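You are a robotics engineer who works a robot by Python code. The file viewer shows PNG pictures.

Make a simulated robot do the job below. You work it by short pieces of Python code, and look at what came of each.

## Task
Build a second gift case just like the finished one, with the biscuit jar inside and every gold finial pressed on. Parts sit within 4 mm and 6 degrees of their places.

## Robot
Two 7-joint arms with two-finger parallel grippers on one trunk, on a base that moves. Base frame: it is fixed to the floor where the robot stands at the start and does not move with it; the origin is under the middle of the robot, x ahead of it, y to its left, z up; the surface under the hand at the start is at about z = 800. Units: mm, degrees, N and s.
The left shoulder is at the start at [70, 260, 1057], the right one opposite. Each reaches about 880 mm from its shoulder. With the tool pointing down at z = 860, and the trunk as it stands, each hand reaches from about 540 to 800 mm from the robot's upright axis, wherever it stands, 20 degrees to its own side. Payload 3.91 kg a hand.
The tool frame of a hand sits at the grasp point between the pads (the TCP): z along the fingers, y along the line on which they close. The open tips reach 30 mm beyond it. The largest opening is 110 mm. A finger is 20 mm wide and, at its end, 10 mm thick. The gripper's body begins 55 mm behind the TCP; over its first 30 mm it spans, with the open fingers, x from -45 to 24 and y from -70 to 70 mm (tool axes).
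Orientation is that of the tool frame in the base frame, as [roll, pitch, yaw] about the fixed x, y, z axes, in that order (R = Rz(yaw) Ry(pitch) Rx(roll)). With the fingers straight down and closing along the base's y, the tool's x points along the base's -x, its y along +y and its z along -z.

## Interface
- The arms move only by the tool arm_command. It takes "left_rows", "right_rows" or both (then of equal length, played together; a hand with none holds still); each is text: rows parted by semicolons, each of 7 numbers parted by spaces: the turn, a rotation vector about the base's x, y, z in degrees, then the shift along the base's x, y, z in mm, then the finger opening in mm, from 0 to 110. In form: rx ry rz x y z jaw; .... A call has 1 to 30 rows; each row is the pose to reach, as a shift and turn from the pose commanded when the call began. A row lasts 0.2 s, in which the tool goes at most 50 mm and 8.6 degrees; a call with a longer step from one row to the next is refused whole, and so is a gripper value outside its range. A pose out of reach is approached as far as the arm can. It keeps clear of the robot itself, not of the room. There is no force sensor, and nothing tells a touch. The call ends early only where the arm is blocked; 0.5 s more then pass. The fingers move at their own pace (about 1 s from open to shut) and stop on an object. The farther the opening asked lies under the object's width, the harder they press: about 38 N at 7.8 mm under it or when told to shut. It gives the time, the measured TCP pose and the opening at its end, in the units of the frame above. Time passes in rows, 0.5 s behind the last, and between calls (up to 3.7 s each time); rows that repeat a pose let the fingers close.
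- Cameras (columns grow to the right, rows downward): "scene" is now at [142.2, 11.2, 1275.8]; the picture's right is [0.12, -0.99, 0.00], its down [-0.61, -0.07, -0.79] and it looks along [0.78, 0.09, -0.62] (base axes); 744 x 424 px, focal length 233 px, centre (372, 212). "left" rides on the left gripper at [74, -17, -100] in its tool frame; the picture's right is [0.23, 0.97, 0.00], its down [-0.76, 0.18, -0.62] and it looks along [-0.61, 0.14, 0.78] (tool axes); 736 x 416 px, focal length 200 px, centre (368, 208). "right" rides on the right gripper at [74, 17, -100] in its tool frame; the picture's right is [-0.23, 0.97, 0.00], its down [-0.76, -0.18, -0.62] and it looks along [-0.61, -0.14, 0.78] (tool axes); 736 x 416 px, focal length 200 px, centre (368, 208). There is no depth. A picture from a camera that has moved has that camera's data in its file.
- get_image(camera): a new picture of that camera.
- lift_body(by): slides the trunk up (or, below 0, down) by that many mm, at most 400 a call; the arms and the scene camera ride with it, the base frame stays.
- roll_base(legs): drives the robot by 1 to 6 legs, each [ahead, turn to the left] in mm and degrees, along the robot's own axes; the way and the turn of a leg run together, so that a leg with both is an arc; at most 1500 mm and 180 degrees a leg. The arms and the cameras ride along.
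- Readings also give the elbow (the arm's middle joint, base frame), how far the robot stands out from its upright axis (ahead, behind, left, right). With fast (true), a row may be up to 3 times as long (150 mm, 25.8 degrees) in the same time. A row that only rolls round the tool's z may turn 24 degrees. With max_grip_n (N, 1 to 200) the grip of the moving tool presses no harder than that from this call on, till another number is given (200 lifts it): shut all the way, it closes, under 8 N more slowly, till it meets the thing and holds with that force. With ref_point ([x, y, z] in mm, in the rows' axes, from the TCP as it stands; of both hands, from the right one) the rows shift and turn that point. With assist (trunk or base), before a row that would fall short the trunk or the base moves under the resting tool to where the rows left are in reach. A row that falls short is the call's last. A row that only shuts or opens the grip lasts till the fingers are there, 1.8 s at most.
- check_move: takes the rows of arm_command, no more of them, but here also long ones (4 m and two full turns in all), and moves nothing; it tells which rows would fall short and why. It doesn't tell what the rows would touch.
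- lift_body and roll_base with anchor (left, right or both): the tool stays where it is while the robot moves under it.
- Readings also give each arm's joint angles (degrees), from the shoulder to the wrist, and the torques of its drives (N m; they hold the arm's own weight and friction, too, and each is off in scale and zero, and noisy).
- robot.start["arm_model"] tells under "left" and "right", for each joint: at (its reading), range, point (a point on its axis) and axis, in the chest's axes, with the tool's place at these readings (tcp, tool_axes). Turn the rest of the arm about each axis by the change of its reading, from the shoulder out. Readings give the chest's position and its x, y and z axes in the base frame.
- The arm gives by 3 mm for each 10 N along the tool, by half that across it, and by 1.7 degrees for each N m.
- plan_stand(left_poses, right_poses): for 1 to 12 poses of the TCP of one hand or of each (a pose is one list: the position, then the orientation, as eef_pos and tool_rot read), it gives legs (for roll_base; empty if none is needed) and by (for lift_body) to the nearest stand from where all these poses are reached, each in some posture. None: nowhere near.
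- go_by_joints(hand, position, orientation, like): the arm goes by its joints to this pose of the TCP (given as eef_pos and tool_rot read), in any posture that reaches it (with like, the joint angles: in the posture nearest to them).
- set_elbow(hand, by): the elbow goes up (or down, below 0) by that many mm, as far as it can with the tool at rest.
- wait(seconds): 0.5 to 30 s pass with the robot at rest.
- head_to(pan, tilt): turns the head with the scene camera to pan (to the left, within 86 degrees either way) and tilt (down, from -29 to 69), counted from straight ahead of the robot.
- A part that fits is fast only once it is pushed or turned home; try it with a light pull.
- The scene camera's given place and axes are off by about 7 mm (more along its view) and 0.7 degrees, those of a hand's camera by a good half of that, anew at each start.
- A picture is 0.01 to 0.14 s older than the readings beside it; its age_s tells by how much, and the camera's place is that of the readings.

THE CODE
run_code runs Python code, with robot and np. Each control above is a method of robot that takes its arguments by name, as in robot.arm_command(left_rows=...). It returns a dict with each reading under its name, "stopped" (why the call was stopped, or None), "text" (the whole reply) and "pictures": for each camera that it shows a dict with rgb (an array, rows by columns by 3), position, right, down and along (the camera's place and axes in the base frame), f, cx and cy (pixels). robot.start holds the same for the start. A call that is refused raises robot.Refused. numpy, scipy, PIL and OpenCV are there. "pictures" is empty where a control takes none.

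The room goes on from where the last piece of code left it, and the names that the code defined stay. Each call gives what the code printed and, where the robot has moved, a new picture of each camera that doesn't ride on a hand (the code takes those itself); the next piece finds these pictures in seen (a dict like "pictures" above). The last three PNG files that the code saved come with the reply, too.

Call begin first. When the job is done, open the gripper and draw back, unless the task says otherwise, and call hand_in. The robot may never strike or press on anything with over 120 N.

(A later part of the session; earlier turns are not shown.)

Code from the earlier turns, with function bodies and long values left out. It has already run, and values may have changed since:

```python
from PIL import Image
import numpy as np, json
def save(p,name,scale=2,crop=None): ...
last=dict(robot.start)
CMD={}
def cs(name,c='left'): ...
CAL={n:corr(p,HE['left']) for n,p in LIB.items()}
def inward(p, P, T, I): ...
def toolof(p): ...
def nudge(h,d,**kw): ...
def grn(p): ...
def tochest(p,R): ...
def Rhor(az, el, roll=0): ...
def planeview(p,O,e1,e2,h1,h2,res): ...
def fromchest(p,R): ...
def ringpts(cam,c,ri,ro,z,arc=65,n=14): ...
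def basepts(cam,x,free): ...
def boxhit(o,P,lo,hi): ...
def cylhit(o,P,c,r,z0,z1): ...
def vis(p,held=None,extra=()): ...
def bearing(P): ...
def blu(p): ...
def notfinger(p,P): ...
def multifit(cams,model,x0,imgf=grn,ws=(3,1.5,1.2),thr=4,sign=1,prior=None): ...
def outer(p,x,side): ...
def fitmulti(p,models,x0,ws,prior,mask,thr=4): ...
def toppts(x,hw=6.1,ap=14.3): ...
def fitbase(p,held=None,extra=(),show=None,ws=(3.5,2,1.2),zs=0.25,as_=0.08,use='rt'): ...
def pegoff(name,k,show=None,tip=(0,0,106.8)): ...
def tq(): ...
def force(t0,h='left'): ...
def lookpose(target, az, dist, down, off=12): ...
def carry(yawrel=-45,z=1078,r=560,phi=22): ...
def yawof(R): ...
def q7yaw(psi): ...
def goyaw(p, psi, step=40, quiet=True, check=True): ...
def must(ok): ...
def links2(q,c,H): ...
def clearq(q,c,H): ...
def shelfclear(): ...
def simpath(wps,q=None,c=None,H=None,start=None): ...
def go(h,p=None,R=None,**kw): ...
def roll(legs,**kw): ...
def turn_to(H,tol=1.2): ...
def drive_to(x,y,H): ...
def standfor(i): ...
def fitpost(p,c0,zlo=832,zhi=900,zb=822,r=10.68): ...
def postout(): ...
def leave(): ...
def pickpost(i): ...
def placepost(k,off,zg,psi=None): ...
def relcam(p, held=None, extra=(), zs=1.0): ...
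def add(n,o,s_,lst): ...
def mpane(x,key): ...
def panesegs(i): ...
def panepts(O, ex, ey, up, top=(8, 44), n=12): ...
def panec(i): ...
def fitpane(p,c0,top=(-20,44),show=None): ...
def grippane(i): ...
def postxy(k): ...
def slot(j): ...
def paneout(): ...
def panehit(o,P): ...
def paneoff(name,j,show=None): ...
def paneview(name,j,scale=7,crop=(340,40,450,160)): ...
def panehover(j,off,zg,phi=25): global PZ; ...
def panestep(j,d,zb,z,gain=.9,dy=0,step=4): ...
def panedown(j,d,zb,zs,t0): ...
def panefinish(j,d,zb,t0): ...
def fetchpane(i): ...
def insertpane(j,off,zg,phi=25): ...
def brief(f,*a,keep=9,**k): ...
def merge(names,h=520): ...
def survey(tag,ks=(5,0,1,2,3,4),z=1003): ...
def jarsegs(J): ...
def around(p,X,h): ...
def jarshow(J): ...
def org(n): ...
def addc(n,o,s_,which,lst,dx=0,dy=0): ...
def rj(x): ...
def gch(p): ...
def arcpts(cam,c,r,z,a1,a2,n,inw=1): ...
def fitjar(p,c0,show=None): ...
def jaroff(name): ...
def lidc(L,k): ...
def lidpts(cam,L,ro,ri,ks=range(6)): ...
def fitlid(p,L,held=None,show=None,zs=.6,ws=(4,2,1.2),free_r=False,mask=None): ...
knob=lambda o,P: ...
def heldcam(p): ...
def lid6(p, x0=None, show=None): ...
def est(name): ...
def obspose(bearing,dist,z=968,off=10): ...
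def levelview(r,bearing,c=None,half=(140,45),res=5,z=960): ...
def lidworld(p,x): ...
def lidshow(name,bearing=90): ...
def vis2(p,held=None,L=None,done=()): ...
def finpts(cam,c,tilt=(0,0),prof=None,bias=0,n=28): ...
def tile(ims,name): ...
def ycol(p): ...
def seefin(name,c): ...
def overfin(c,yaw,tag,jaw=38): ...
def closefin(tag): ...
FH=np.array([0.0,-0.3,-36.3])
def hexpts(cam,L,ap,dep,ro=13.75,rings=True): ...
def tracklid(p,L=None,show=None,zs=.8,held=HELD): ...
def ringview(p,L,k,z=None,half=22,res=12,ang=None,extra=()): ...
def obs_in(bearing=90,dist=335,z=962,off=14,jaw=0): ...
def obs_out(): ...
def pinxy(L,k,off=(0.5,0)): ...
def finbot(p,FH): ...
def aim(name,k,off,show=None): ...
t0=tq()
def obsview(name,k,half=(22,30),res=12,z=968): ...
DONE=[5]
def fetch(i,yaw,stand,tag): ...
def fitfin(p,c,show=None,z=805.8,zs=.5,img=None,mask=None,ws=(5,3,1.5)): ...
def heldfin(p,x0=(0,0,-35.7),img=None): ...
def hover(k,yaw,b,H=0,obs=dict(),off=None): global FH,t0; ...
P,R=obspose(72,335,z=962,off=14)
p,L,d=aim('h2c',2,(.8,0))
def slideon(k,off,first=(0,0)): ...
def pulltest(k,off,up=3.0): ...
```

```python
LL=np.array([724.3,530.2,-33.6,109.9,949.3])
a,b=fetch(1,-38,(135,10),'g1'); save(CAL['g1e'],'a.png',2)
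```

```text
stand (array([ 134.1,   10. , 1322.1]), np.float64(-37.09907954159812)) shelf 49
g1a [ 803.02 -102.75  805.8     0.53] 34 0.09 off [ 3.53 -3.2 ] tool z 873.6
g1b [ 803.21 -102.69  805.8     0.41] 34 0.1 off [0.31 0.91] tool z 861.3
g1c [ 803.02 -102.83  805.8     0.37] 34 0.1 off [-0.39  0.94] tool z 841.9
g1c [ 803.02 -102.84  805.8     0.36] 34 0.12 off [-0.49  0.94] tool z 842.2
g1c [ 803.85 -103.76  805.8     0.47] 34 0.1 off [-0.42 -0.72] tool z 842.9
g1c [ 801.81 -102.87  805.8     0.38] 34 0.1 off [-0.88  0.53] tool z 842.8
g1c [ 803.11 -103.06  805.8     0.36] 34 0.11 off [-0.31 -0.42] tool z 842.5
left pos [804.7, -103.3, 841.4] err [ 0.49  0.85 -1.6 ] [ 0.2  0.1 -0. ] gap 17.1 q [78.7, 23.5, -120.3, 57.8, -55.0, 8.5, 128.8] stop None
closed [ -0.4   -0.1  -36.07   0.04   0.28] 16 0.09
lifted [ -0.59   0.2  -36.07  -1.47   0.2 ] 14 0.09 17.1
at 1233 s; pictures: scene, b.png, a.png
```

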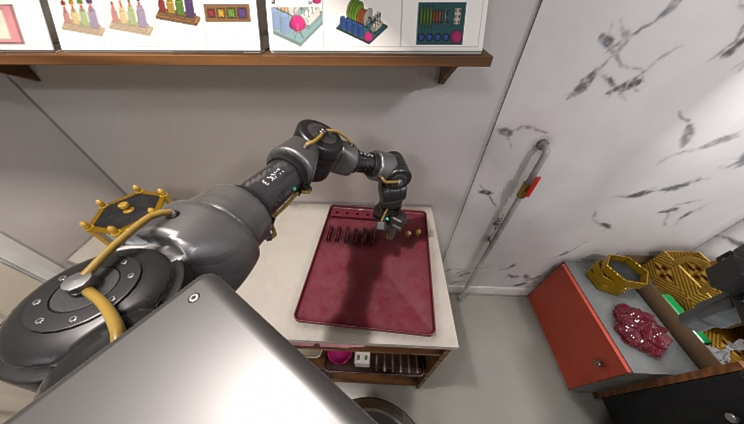

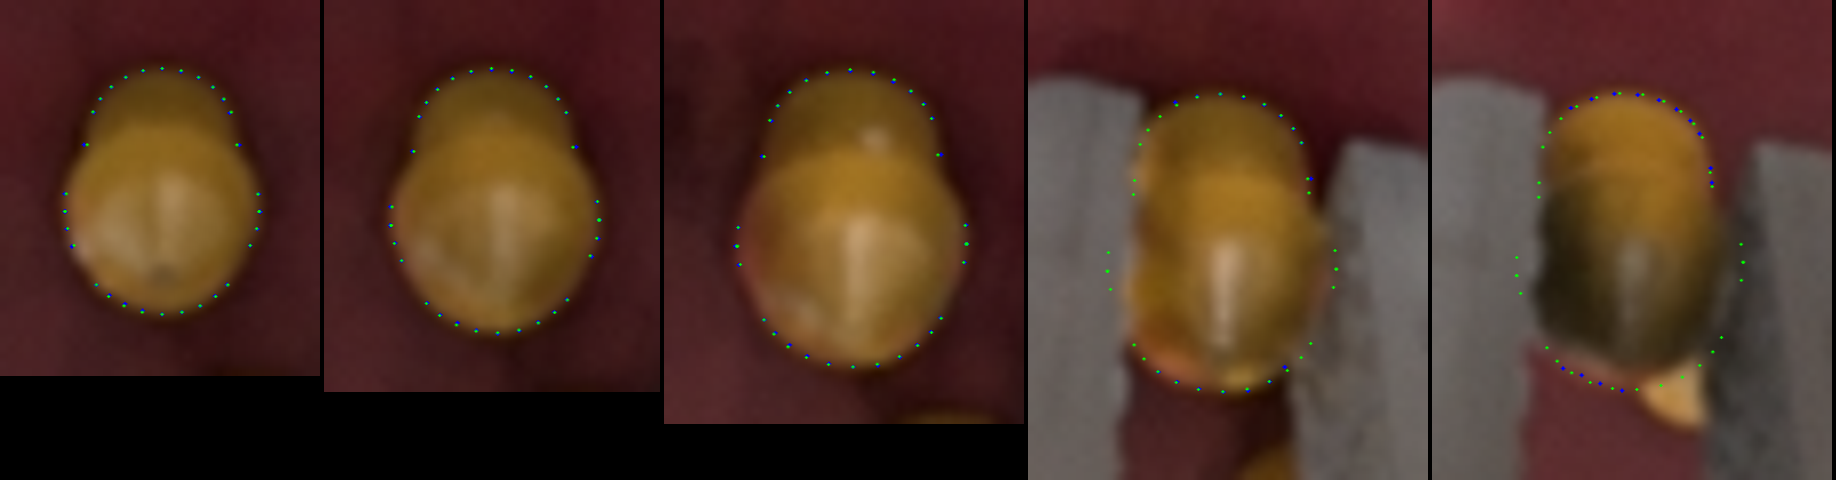

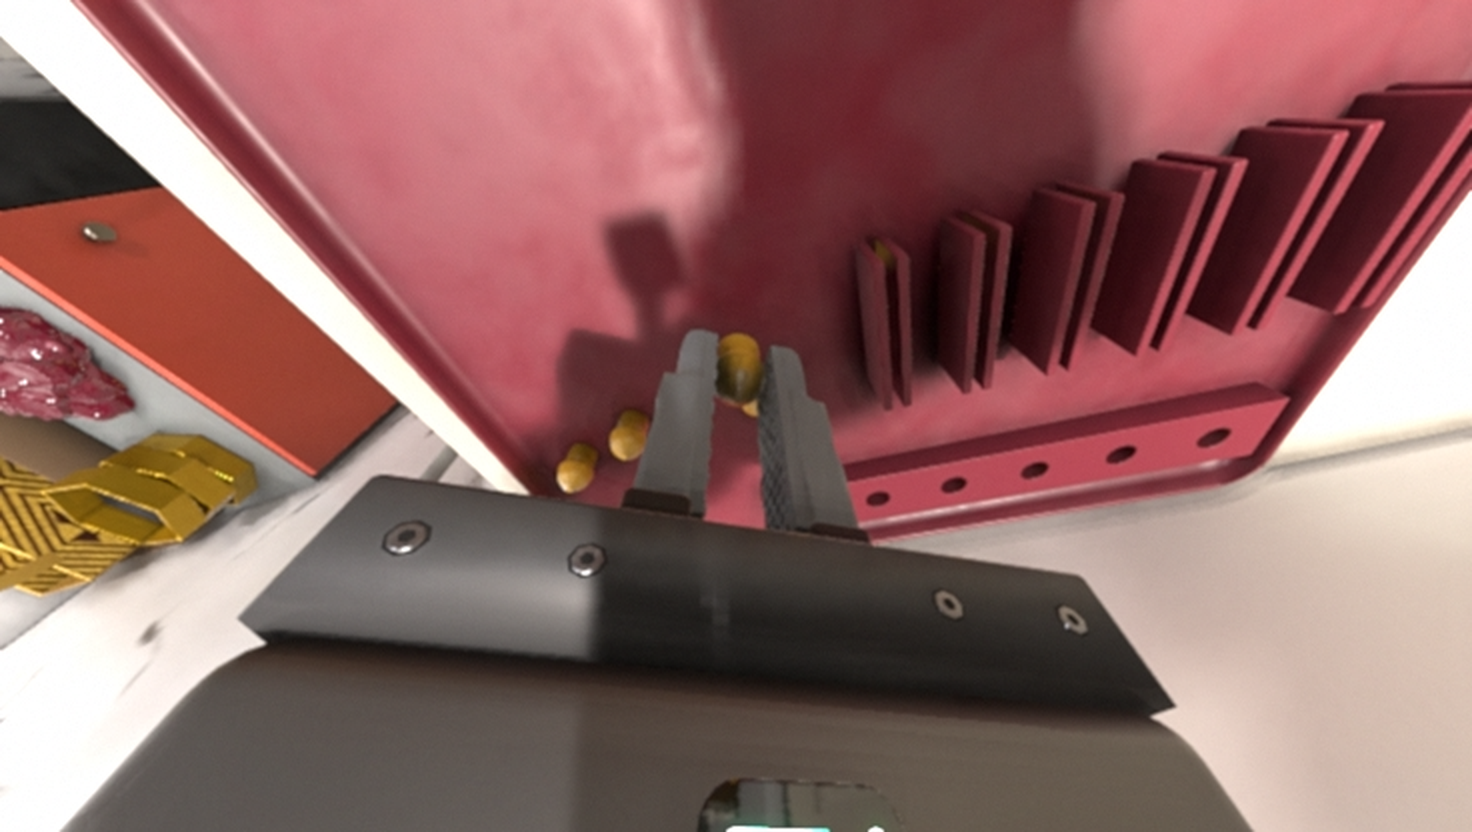

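```python
hover(1,-5,(a+b)/2,obs=dict(bearing=95,off=22),off=(.7,0))
```

```text
FH [ -0.49  -0.05 -36.07]
stand (array([ 165.4,  236.8, 1322.8]), np.float64(-0.5271063004302443)) shelf 116
h1a [725.   530.51 -33.24 947.93] 36 0.14 need [-0.97  0.23] bottom over ring 34.4 cmd z 1020.0 read z 1018.5
h1b [724.13 531.67 -33.51 948.88] 36 0.15 need [-0.02 -0.57] bottom over ring 16.5 cmd z 1001.0 read z 1001.1
shelf 72
at 1256 s; pictures: scene, a.png, b.png
```

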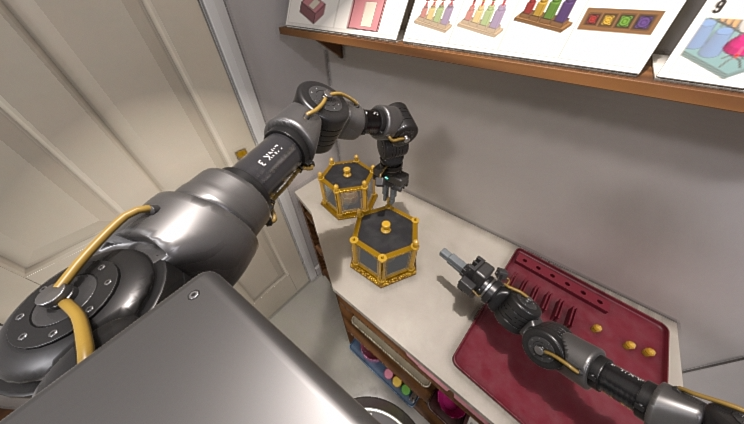

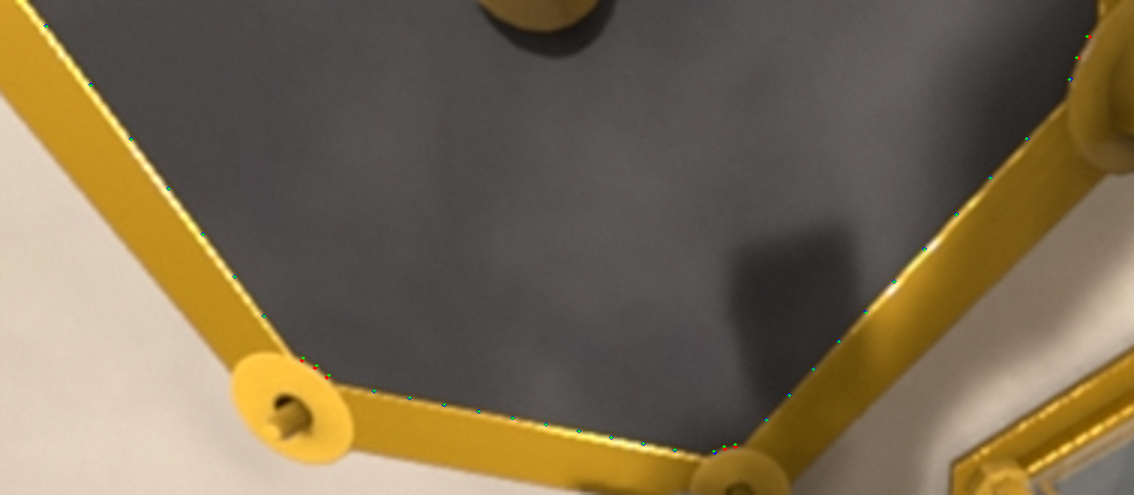

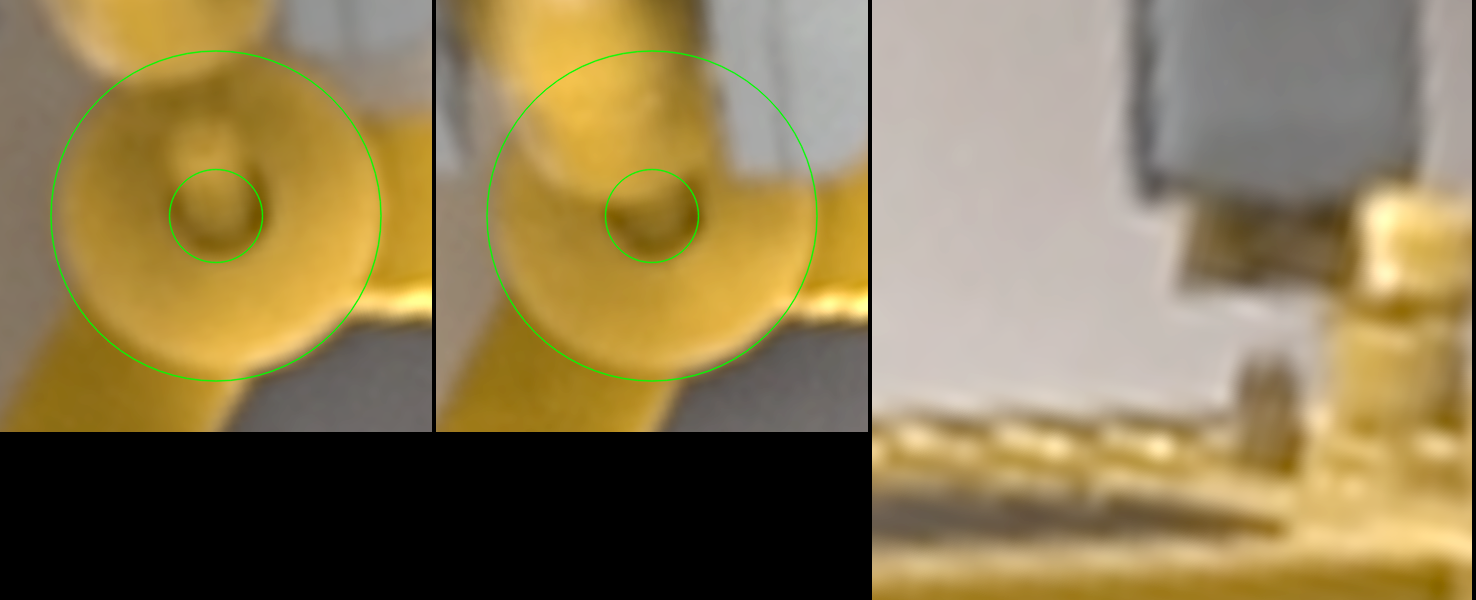

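```python
def lastalign(k,off,d0):
    must(nudge('left',[d0[0],d0[1],-2],hold=2,quiet=True))
    for i in range(4):
        p,L,d=aim('h%dc'%k,k,off)
        if np.linalg.norm(d)<1.0: return d*.6
        assert np.linalg.norm(d)<4
        must(nudge('left',[.65*d[0],.65*d[1],0],hold=2,quiet=True))
    raise RuntimeError('not aligned')
OFF=(.5,-.5); d=lastalign(1,OFF,(-.1,-.8)); ok=slideon(1,OFF,d)
```

```text
h1c [725.39 529.96 -33.43 949.2 ] 36 0.1 need [ 0.54 -0.29] bottom over ring 14.5 cmd z 999.0 read z 999.5
h1d [724.3  528.76 -33.42 948.21] 36 0.11 need [0.34 0.01] bottom over ring 7.6 cmd z 992.1 read z 992.8
   F [-0.33  0.   -1.59]
h1d [724.29 530.68 -33.39 949.25] 33 0.16 need [ 0.51 -1.2 ] bottom over ring 4.8 cmd z 988.6 read z 989.0
   F [ 0.2   0.24 -0.93]
h1d [724.27 531.81 -33.43 948.41] 32 0.19 need [1.3  0.22] bottom over ring 1.0 cmd z 985.6 read z 985.3
   F [ 0.4  -0.15 -0.87]
h1e [723.9  530.64 -33.5  949.46] 32 0.12 need [0.88 0.09] bottom over ring 1.1 cmd z 980.6 read z 985.5
   F [ -0.46  -2.13 -12.74]
h1e [723.81 529.92 -33.67 949.43] 32 0.15 need [0.97 0.45] bottom over ring 1.1 cmd z 976.1 read z 986.3
   F [  0.38  -1.39 -19.1 ]
h1f [725.69 530.5  -33.64 949.47] 31 0.17 need [1.2  0.46] bottom over ring 1.4 cmd z 985.1 read z 986.5
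   F [-0.47 -1.3  -4.02]
at 1265 s; pictures: scene, b.png
```

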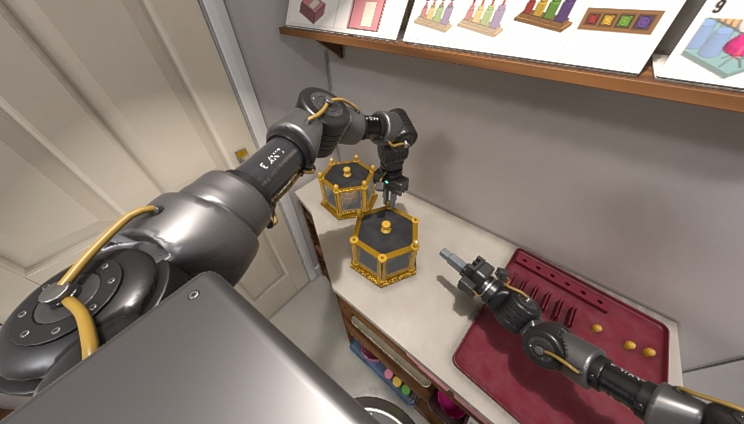

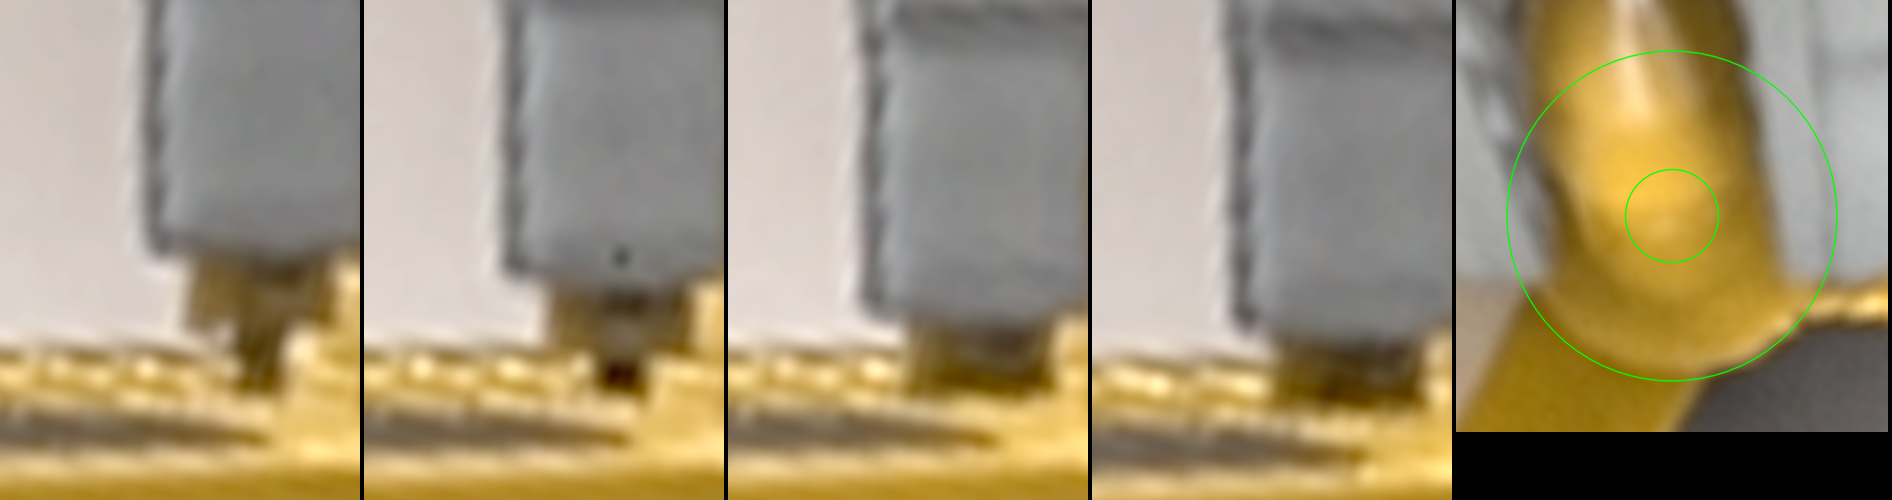

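```python
pulltest(1,OFF,up=3.5)
```

```text
pull [822.8, 579.4, 988.3] [ 0.37 -0.13 -0.4 ]
reseat [821.8, 578.5, 986.0] [ -1.03  -0.79 -10.6 ]
[724.37 530.78 -33.14 109.9  948.99]
at 1271 s; pictures: scene, a.png, b.png, c.png
```

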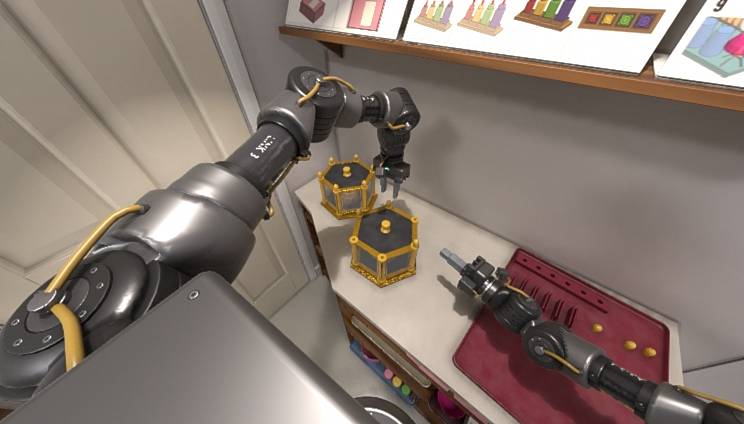

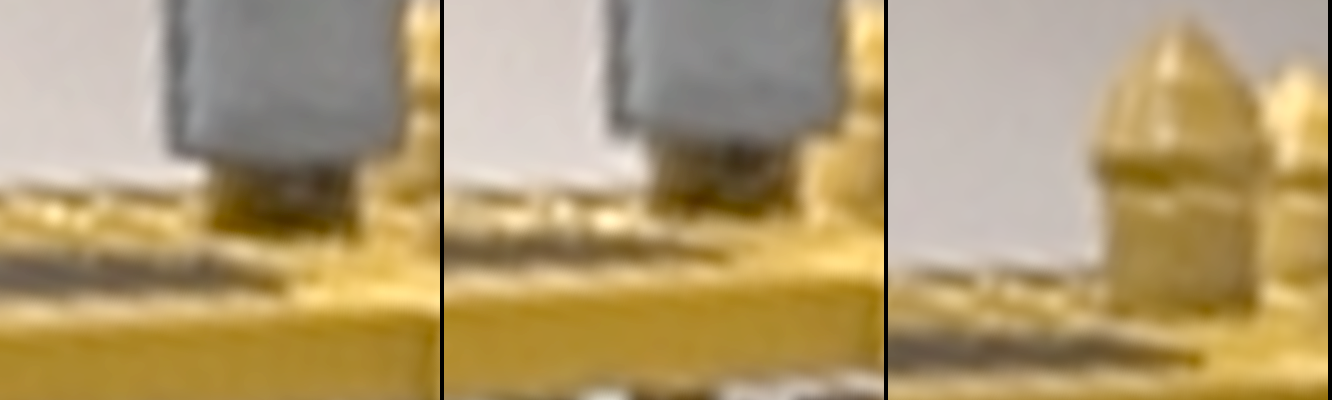

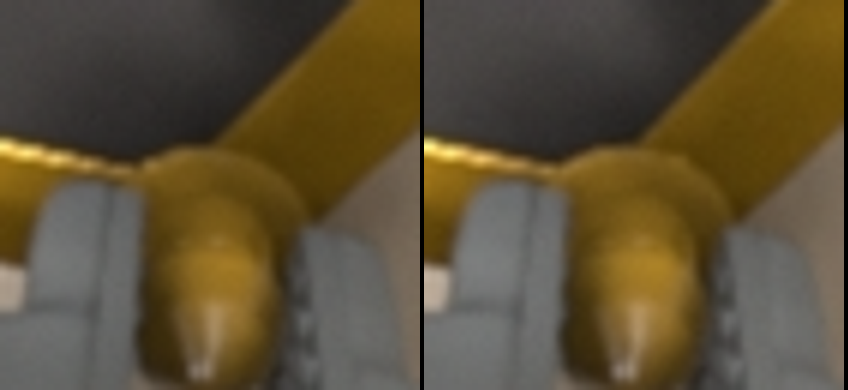

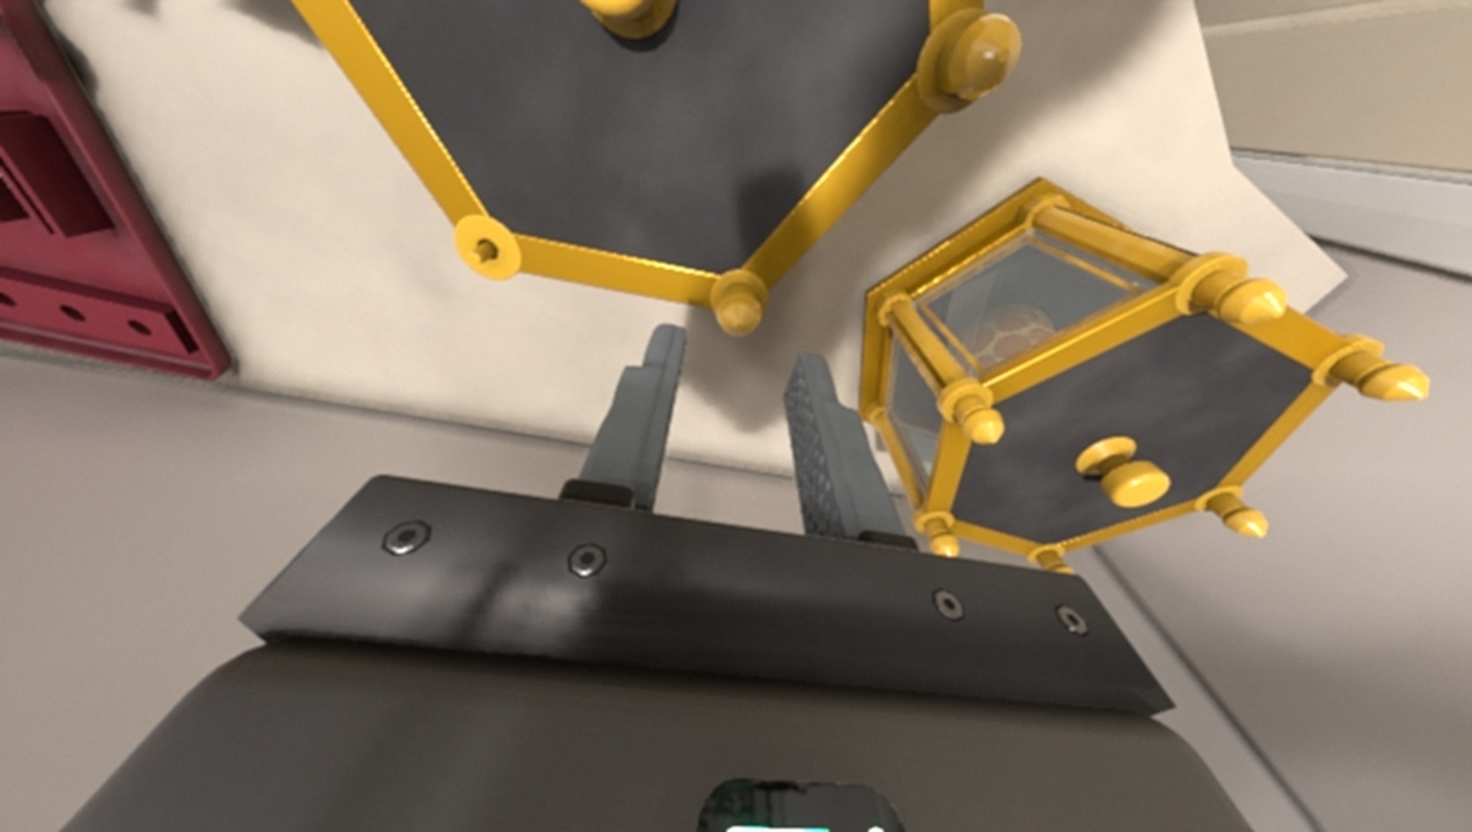

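```python
LL=np.array([724.4,530.5,-33.3,109.9,949.2])
a,b=fetch(2,-38,(135,10),'g2'); save(CAL['g2e'],'a.png',2)
```

```text
stand (array([ 133.6,    7.7, 1323.9]), np.float64(-37.93679245617753)) shelf 45
g2a [ 843.91 -110.08  805.8     0.4 ] 34 0.12 off [ 1.11 -1.71] tool z 875.9
g2b [ 843.45 -109.82  805.8     0.34] 34 0.1 off [-0.53  1.28] tool z 863.9
g2c [ 842.81 -109.92  805.8     0.29] 29 0.1 off [ 0.35 -1.19] tool z 843.9
g2c [ 842.59 -109.6   805.8     0.27] 29 0.13 off [-0.38  0.29] tool z 843.1
left pos [843.8, -111.1, 843.0] err [0.02 0.76 0.  ] [-0.12 -0.16 -0.1 ] gap 17.1 q [76.1, 18.8, -122.6, 39.7, -54.5, 17.8, 120.4] stop None
closed [ -0.95  -0.29 -36.76   0.19   0.21] 16 0.1
lifted [ -1.04   0.15 -36.76  -1.21   0.2 ] 17 0.06 17.1
at 1299 s; pictures: scene, b.png, a.png
```

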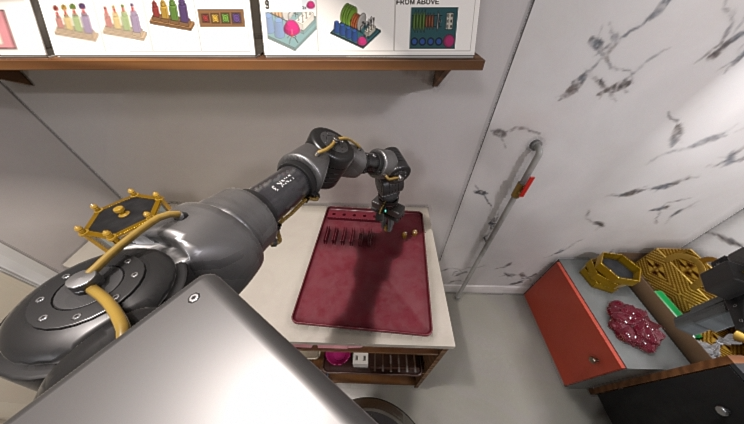

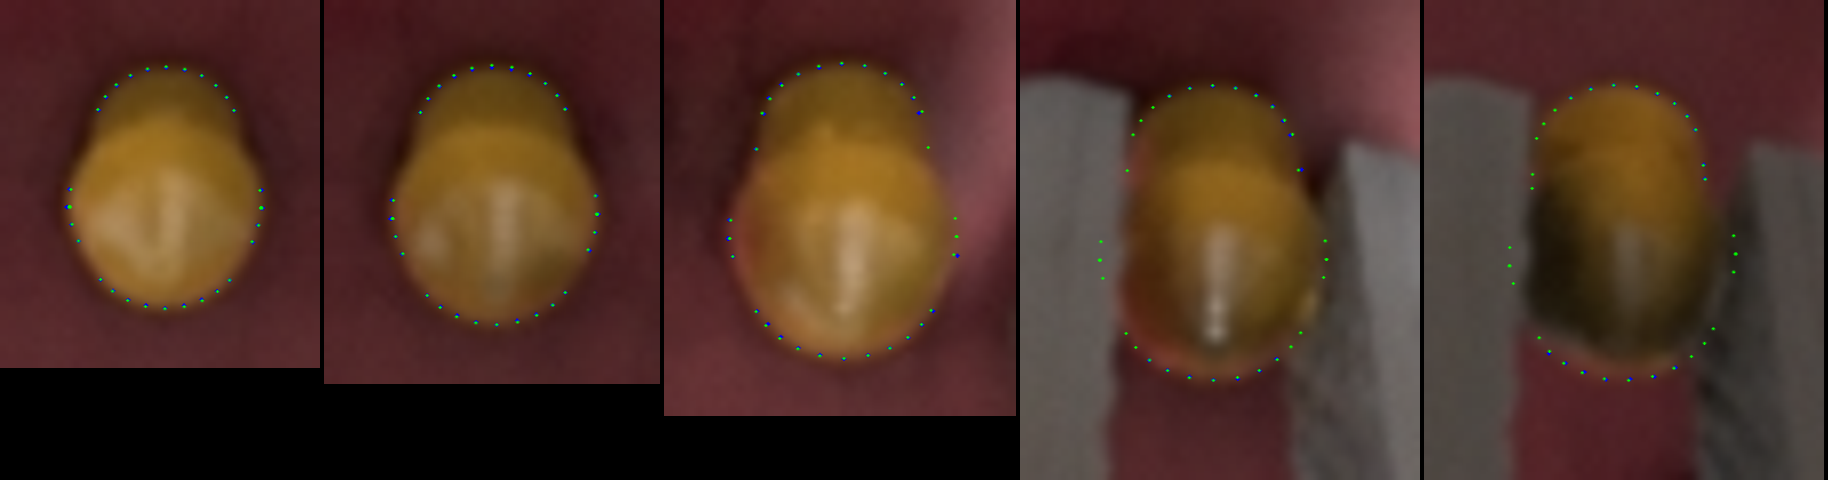

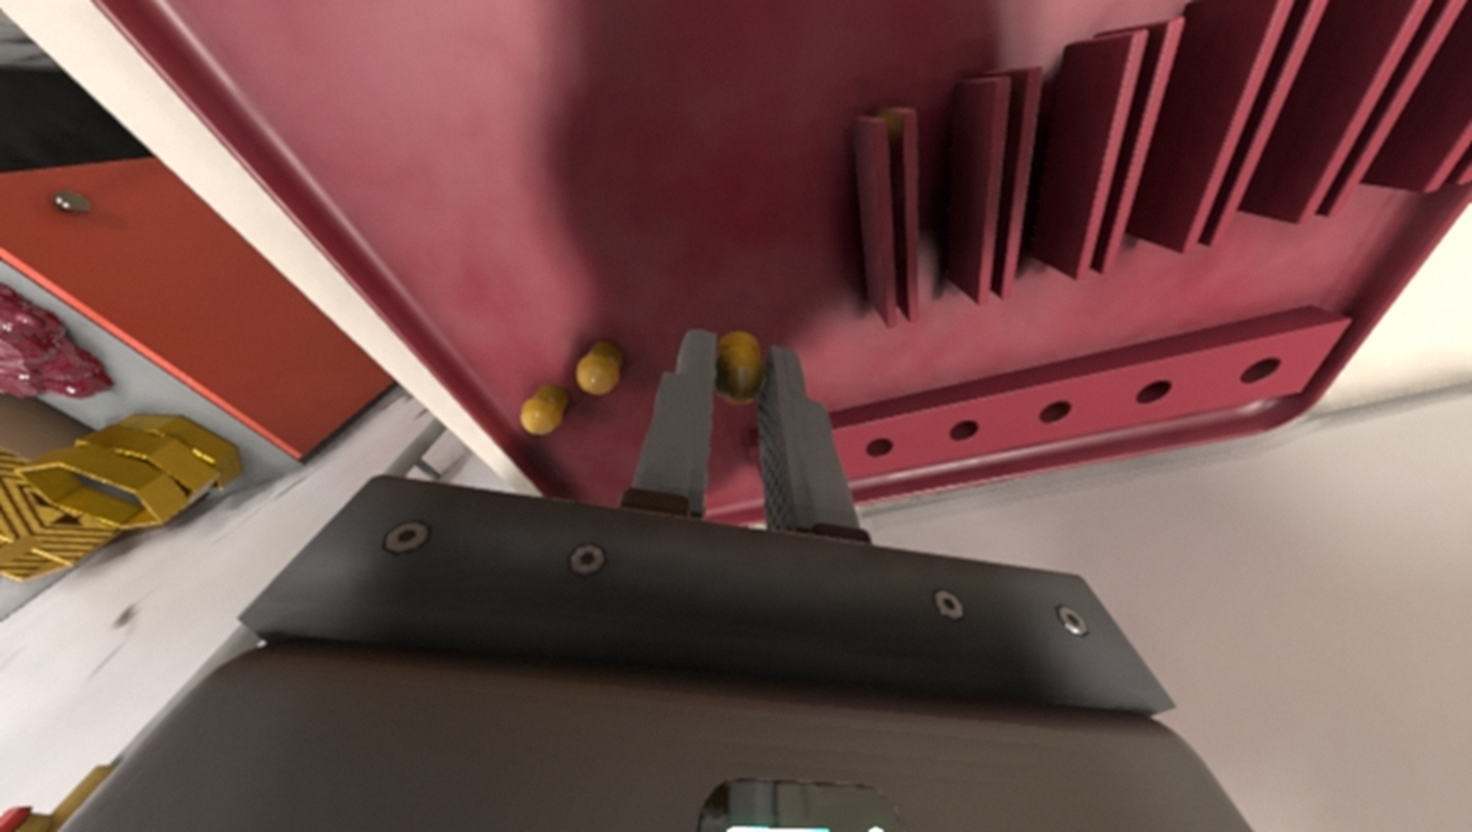

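```python
hover(3,-185,(a+b)/2,obs=dict(bearing=87,off=5),off=(.6,0))
```

```text
FH [ -0.99  -0.14 -36.76]
stand (array([ 164.2,  230.5, 1326.9]), np.float64(0.9052885105649591)) shelf 117
h3a [725.43 530.95 -33.32 950.49] 40 0.1 need [-1.46 -1.04] bottom over ring 35.5 cmd z 1020.0 read z 1021.5
h3b [725.92 530.96 -33.3  949.36] 38 0.09 need [-0.06  0.32] bottom over ring 14.1 cmd z 1001.0 read z 1000.4
shelf 183
at 1325 s; pictures: scene, a.png, b.png
```

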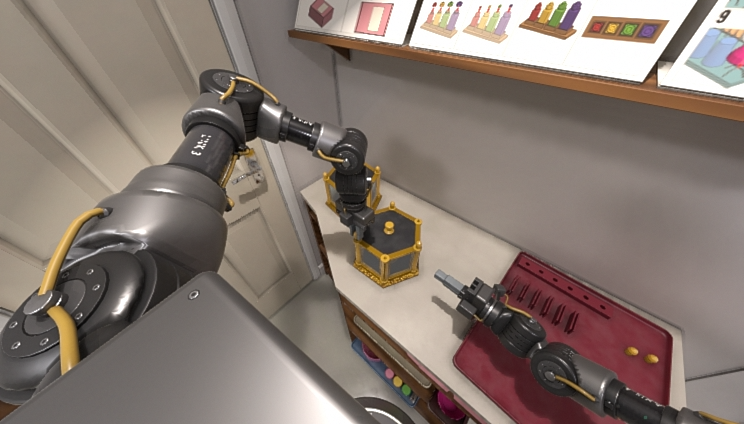

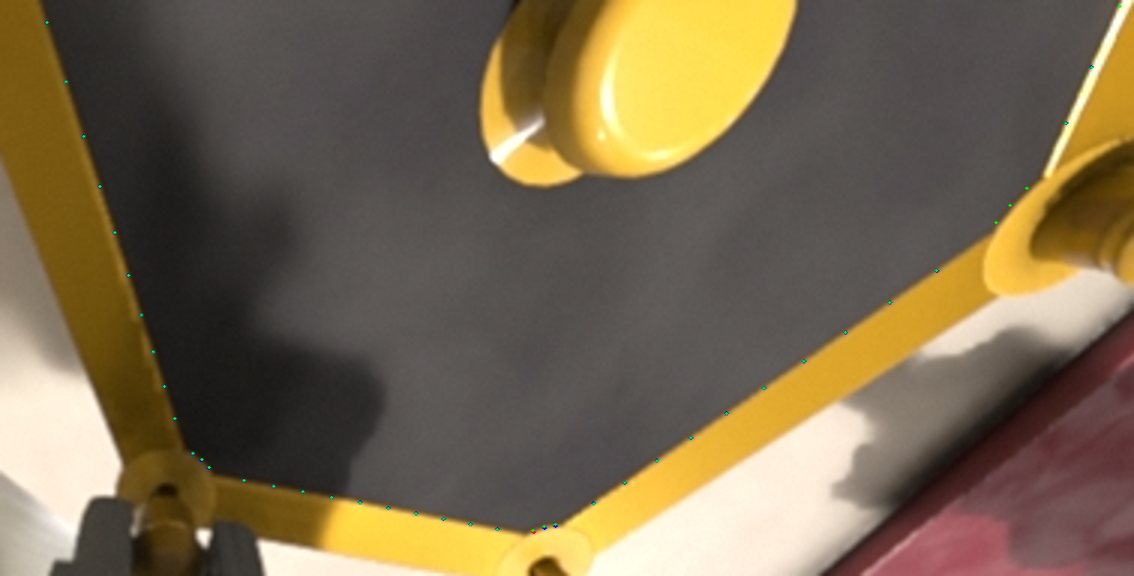

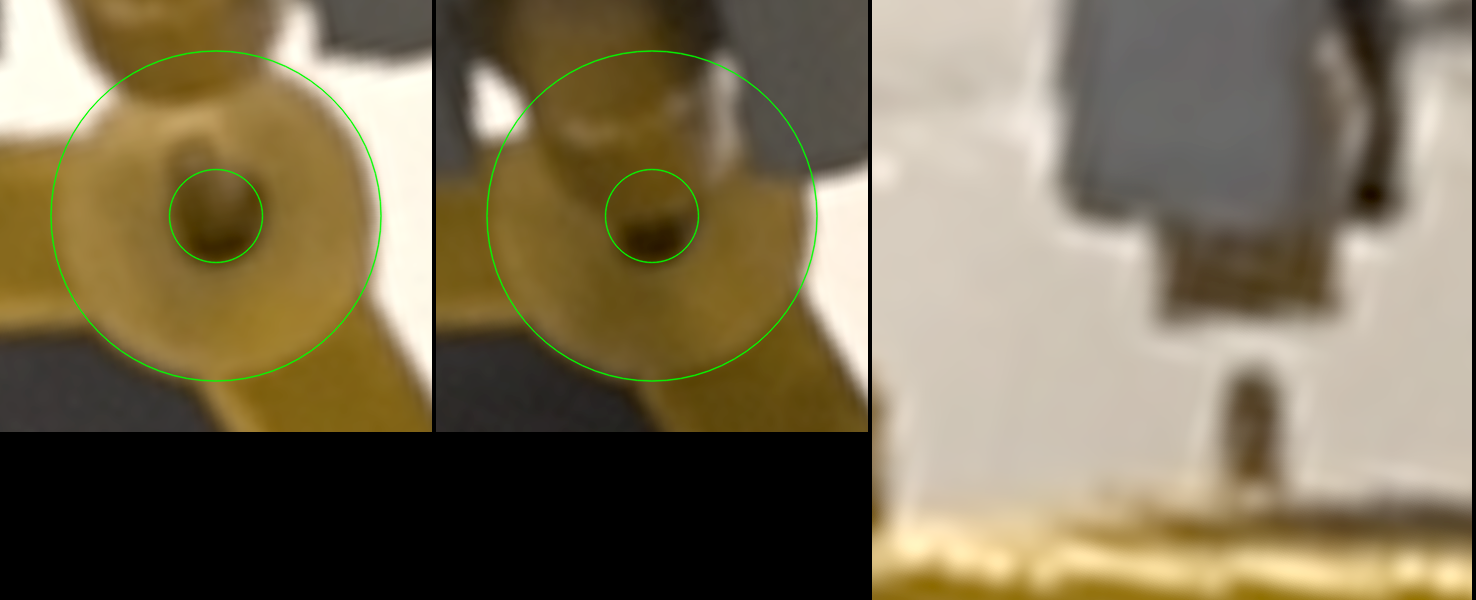

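```python
OFF=(-.1,.45); d=lastalign(3,OFF,(.3,-.4)); ok=slideon(3,OFF,d)
```

```text
h3c [724.83 529.8  -33.38 948.59] 38 0.09 need [-0.06 -0.57] bottom over ring 12.9 cmd z 999.0 read z 999.0
h3d [724.65 529.75 -33.35 949.35] 38 0.09 need [0.31 0.21] bottom over ring 7.4 cmd z 992.8 read z 991.6
   F [ 1.28 -0.89 -1.97]
h3d [725.71 530.85 -33.29 948.39] 38 0.09 need [-0.38 -0.14] bottom over ring 4.2 cmd z 989.3 read z 990.8
   F [ 0.55 -0.27  0.7 ]
h3d [725.45 530.16 -33.44 948.4 ] 35 0.09 need [0.32 0.22] bottom over ring 0.8 cmd z 986.3 read z 985.6
   F [ 1.62 -0.28 -3.29]
h3e [724.72 530.05 -33.41 949.29] 36 0.1 need [-0.05  0.2 ] bottom over ring 0.6 cmd z 981.3 read z 985.2
   F [ 0.29 -0.19 -9.06]
h3e [723.9  529.26 -33.3  950.26] 35 0.09 need [-0.66  1.03] bottom over ring 0.6 cmd z 976.8 read z 985.6
   F [  0.1   -1.9  -23.88]
h3f [724.67 529.9  -33.5  949.58] 35 0.08 need [-0.66  1.  ] bottom over ring 0.6 cmd z 985.8 read z 987.3
   F [ 0.21  0.91 -1.27]
at 1333 s; pictures: scene, b.png
```

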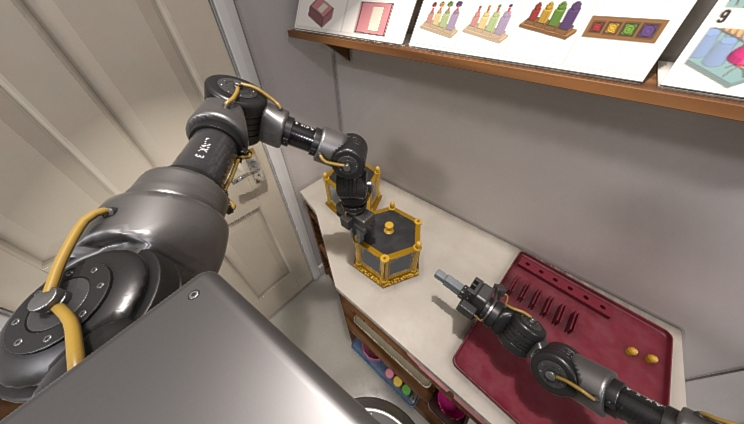

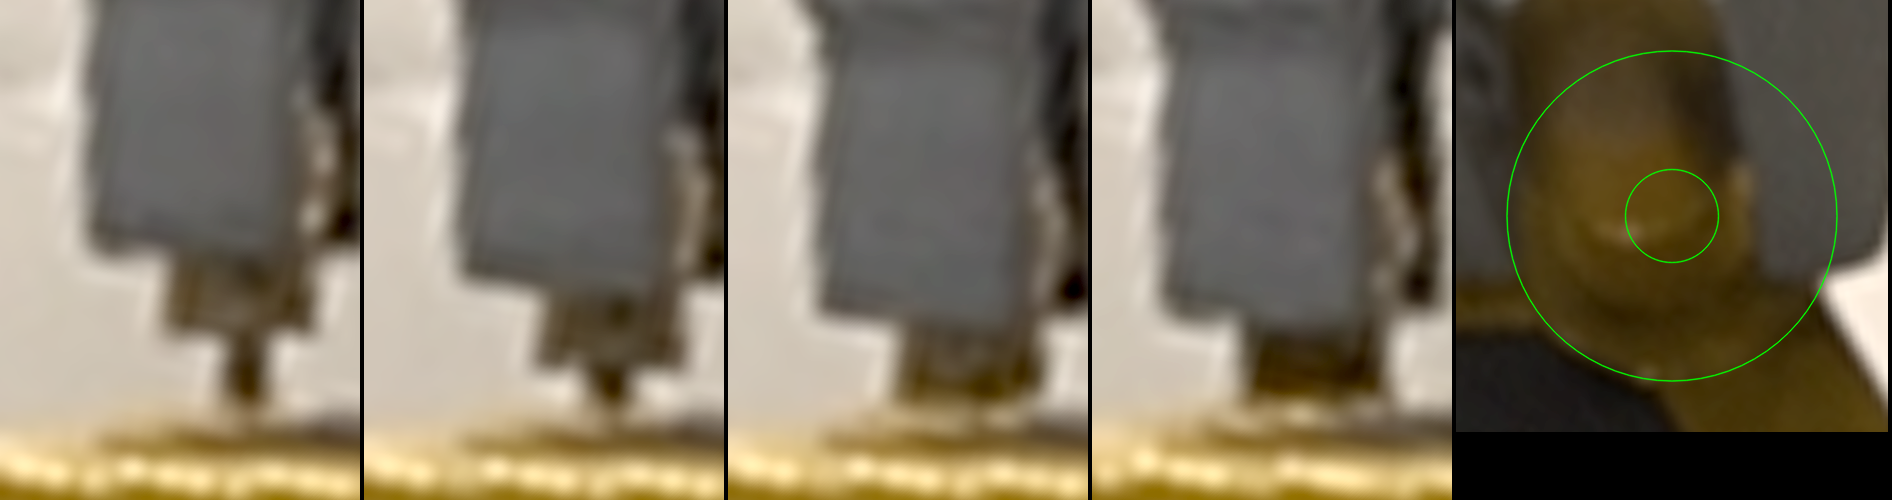

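```python
pulltest(3,OFF,up=3.2)
```

```text
pull [633.2, 590.0, 989.2] [-0.1   0.39  1.97]
reseat [633.6, 588.7, 987.0] [  1.21  -0.6  -13.97]
[724.39 531.38 -33.54 109.9  948.13]
at 1338 s; pictures: scene, a.png, b.png, c.png
```

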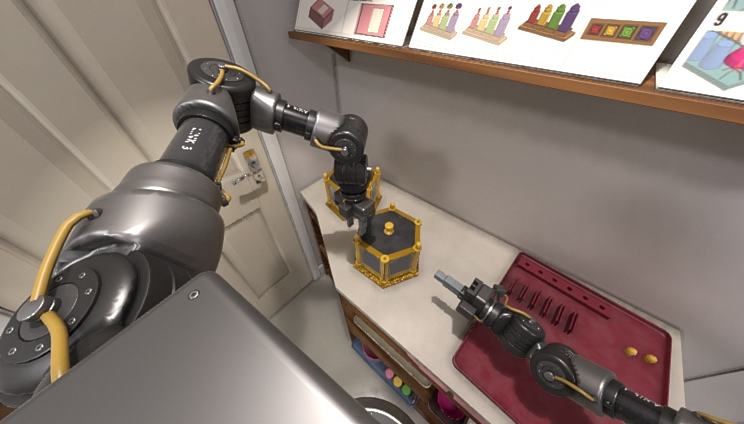

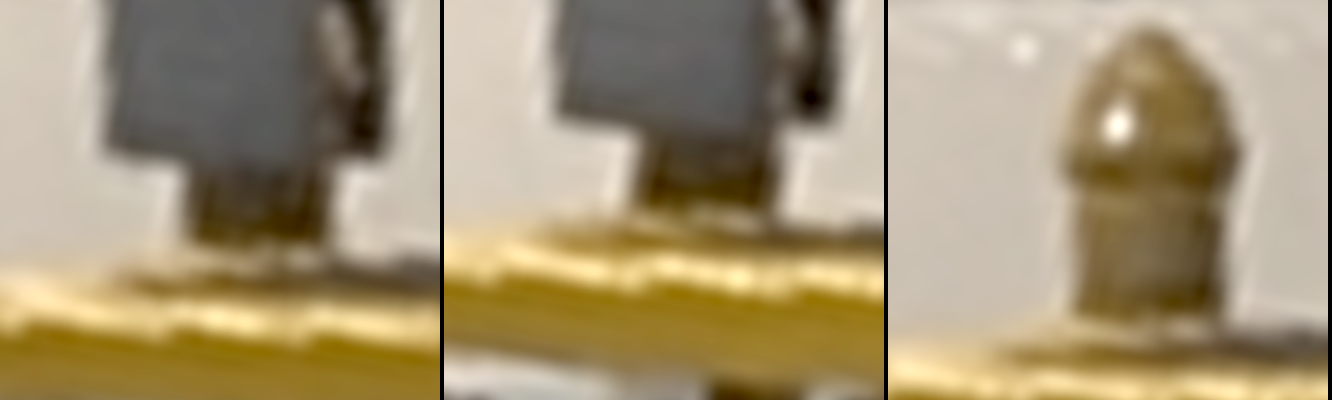

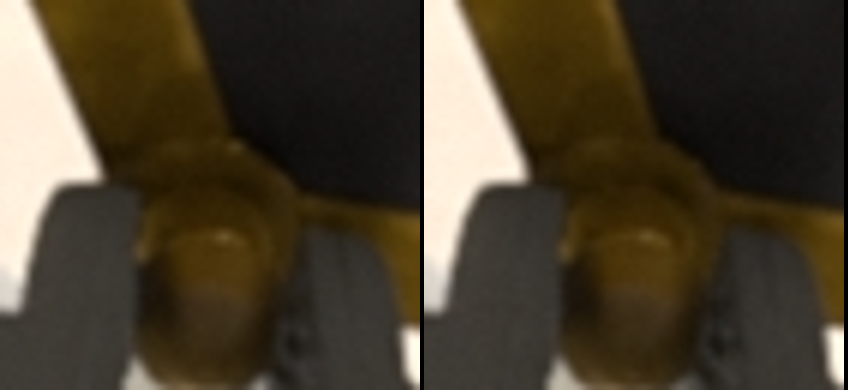

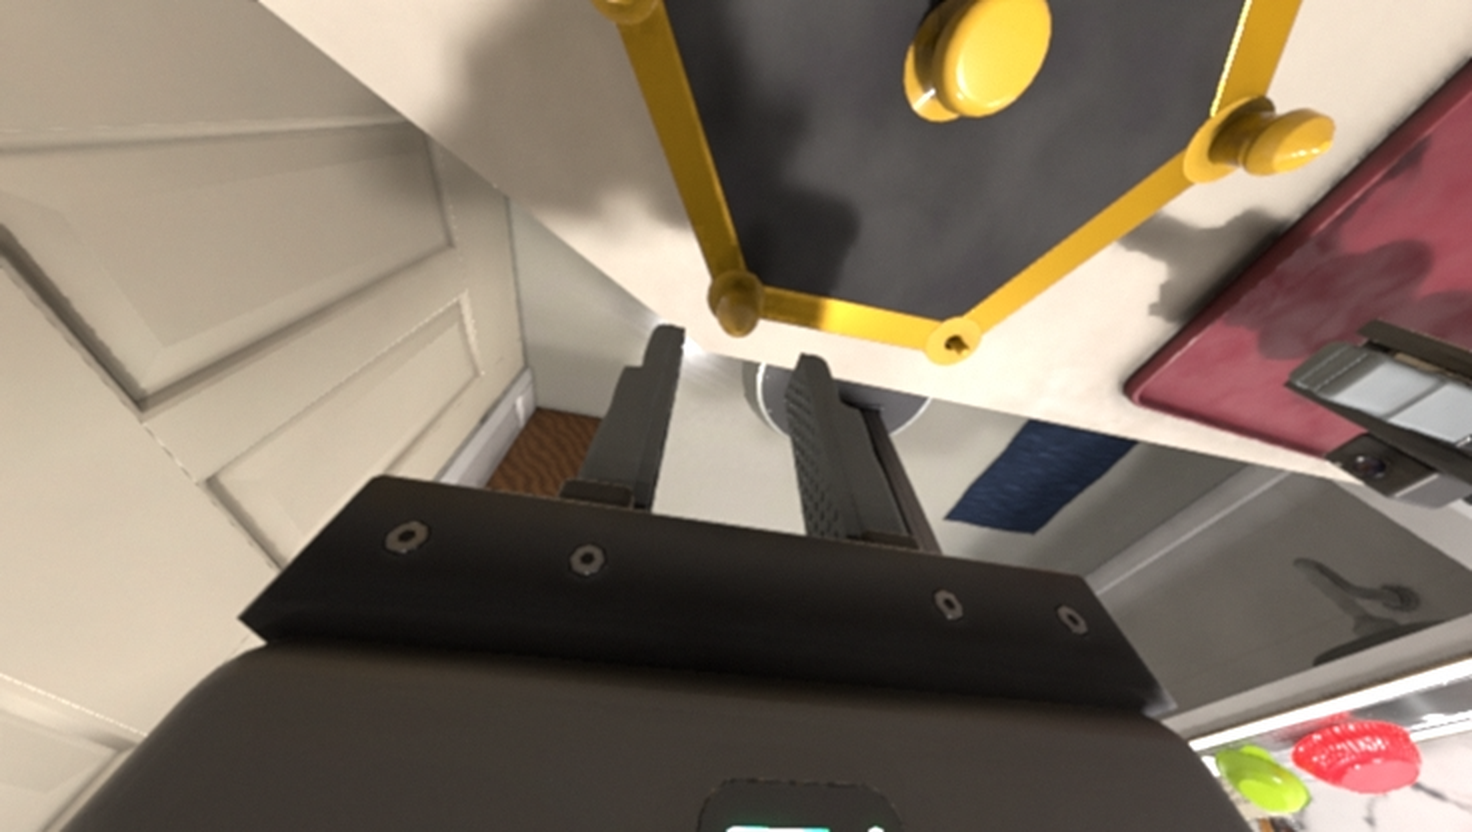

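```python
LL=np.array([724.6,530.5,-33.45,109.9,949.2])
a,b=fetch(4,-64,(135,-10),'g4'); save(CAL['g4e'],'a.png',2)
```

```text
stand (array([ 134.6,  -12.4, 1331.8]), np.float64(-42.88879997249277)) shelf 35
g4a [ 841.77 -183.91  805.8     0.37] 34 0.1 off [2.2  0.05] tool z 875.2
g4b [ 840.48 -183.61  805.8     0.13] 33 0.12 off [-1.58  0.3 ] tool z 861.1
g4c [ 841.06 -183.63  805.8     0.11] 32 0.1 off [-1.85 -0.67] tool z 843.0
g4c [ 839.96 -183.79  805.8     0.12] 32 0.15 off [0.36 0.57] tool z 842.2
left pos [839.7, -184.5, 843.5] err [-0.36  0.36  0.5 ] [-0.13  0.05 -0.  ] gap 17.0 q [76.6, 18.6, -126.7, 38.8, -52.0, 21.3, 100.7] stop None
closed [ -0.88  -0.55 -36.63  -3.63   0.02] 17 0.15
lifted [ -1.01  -0.47 -36.63   0.64   0.19] 16 0.08 17.0
at 1369 s; pictures: scene, b.png, a.png
```

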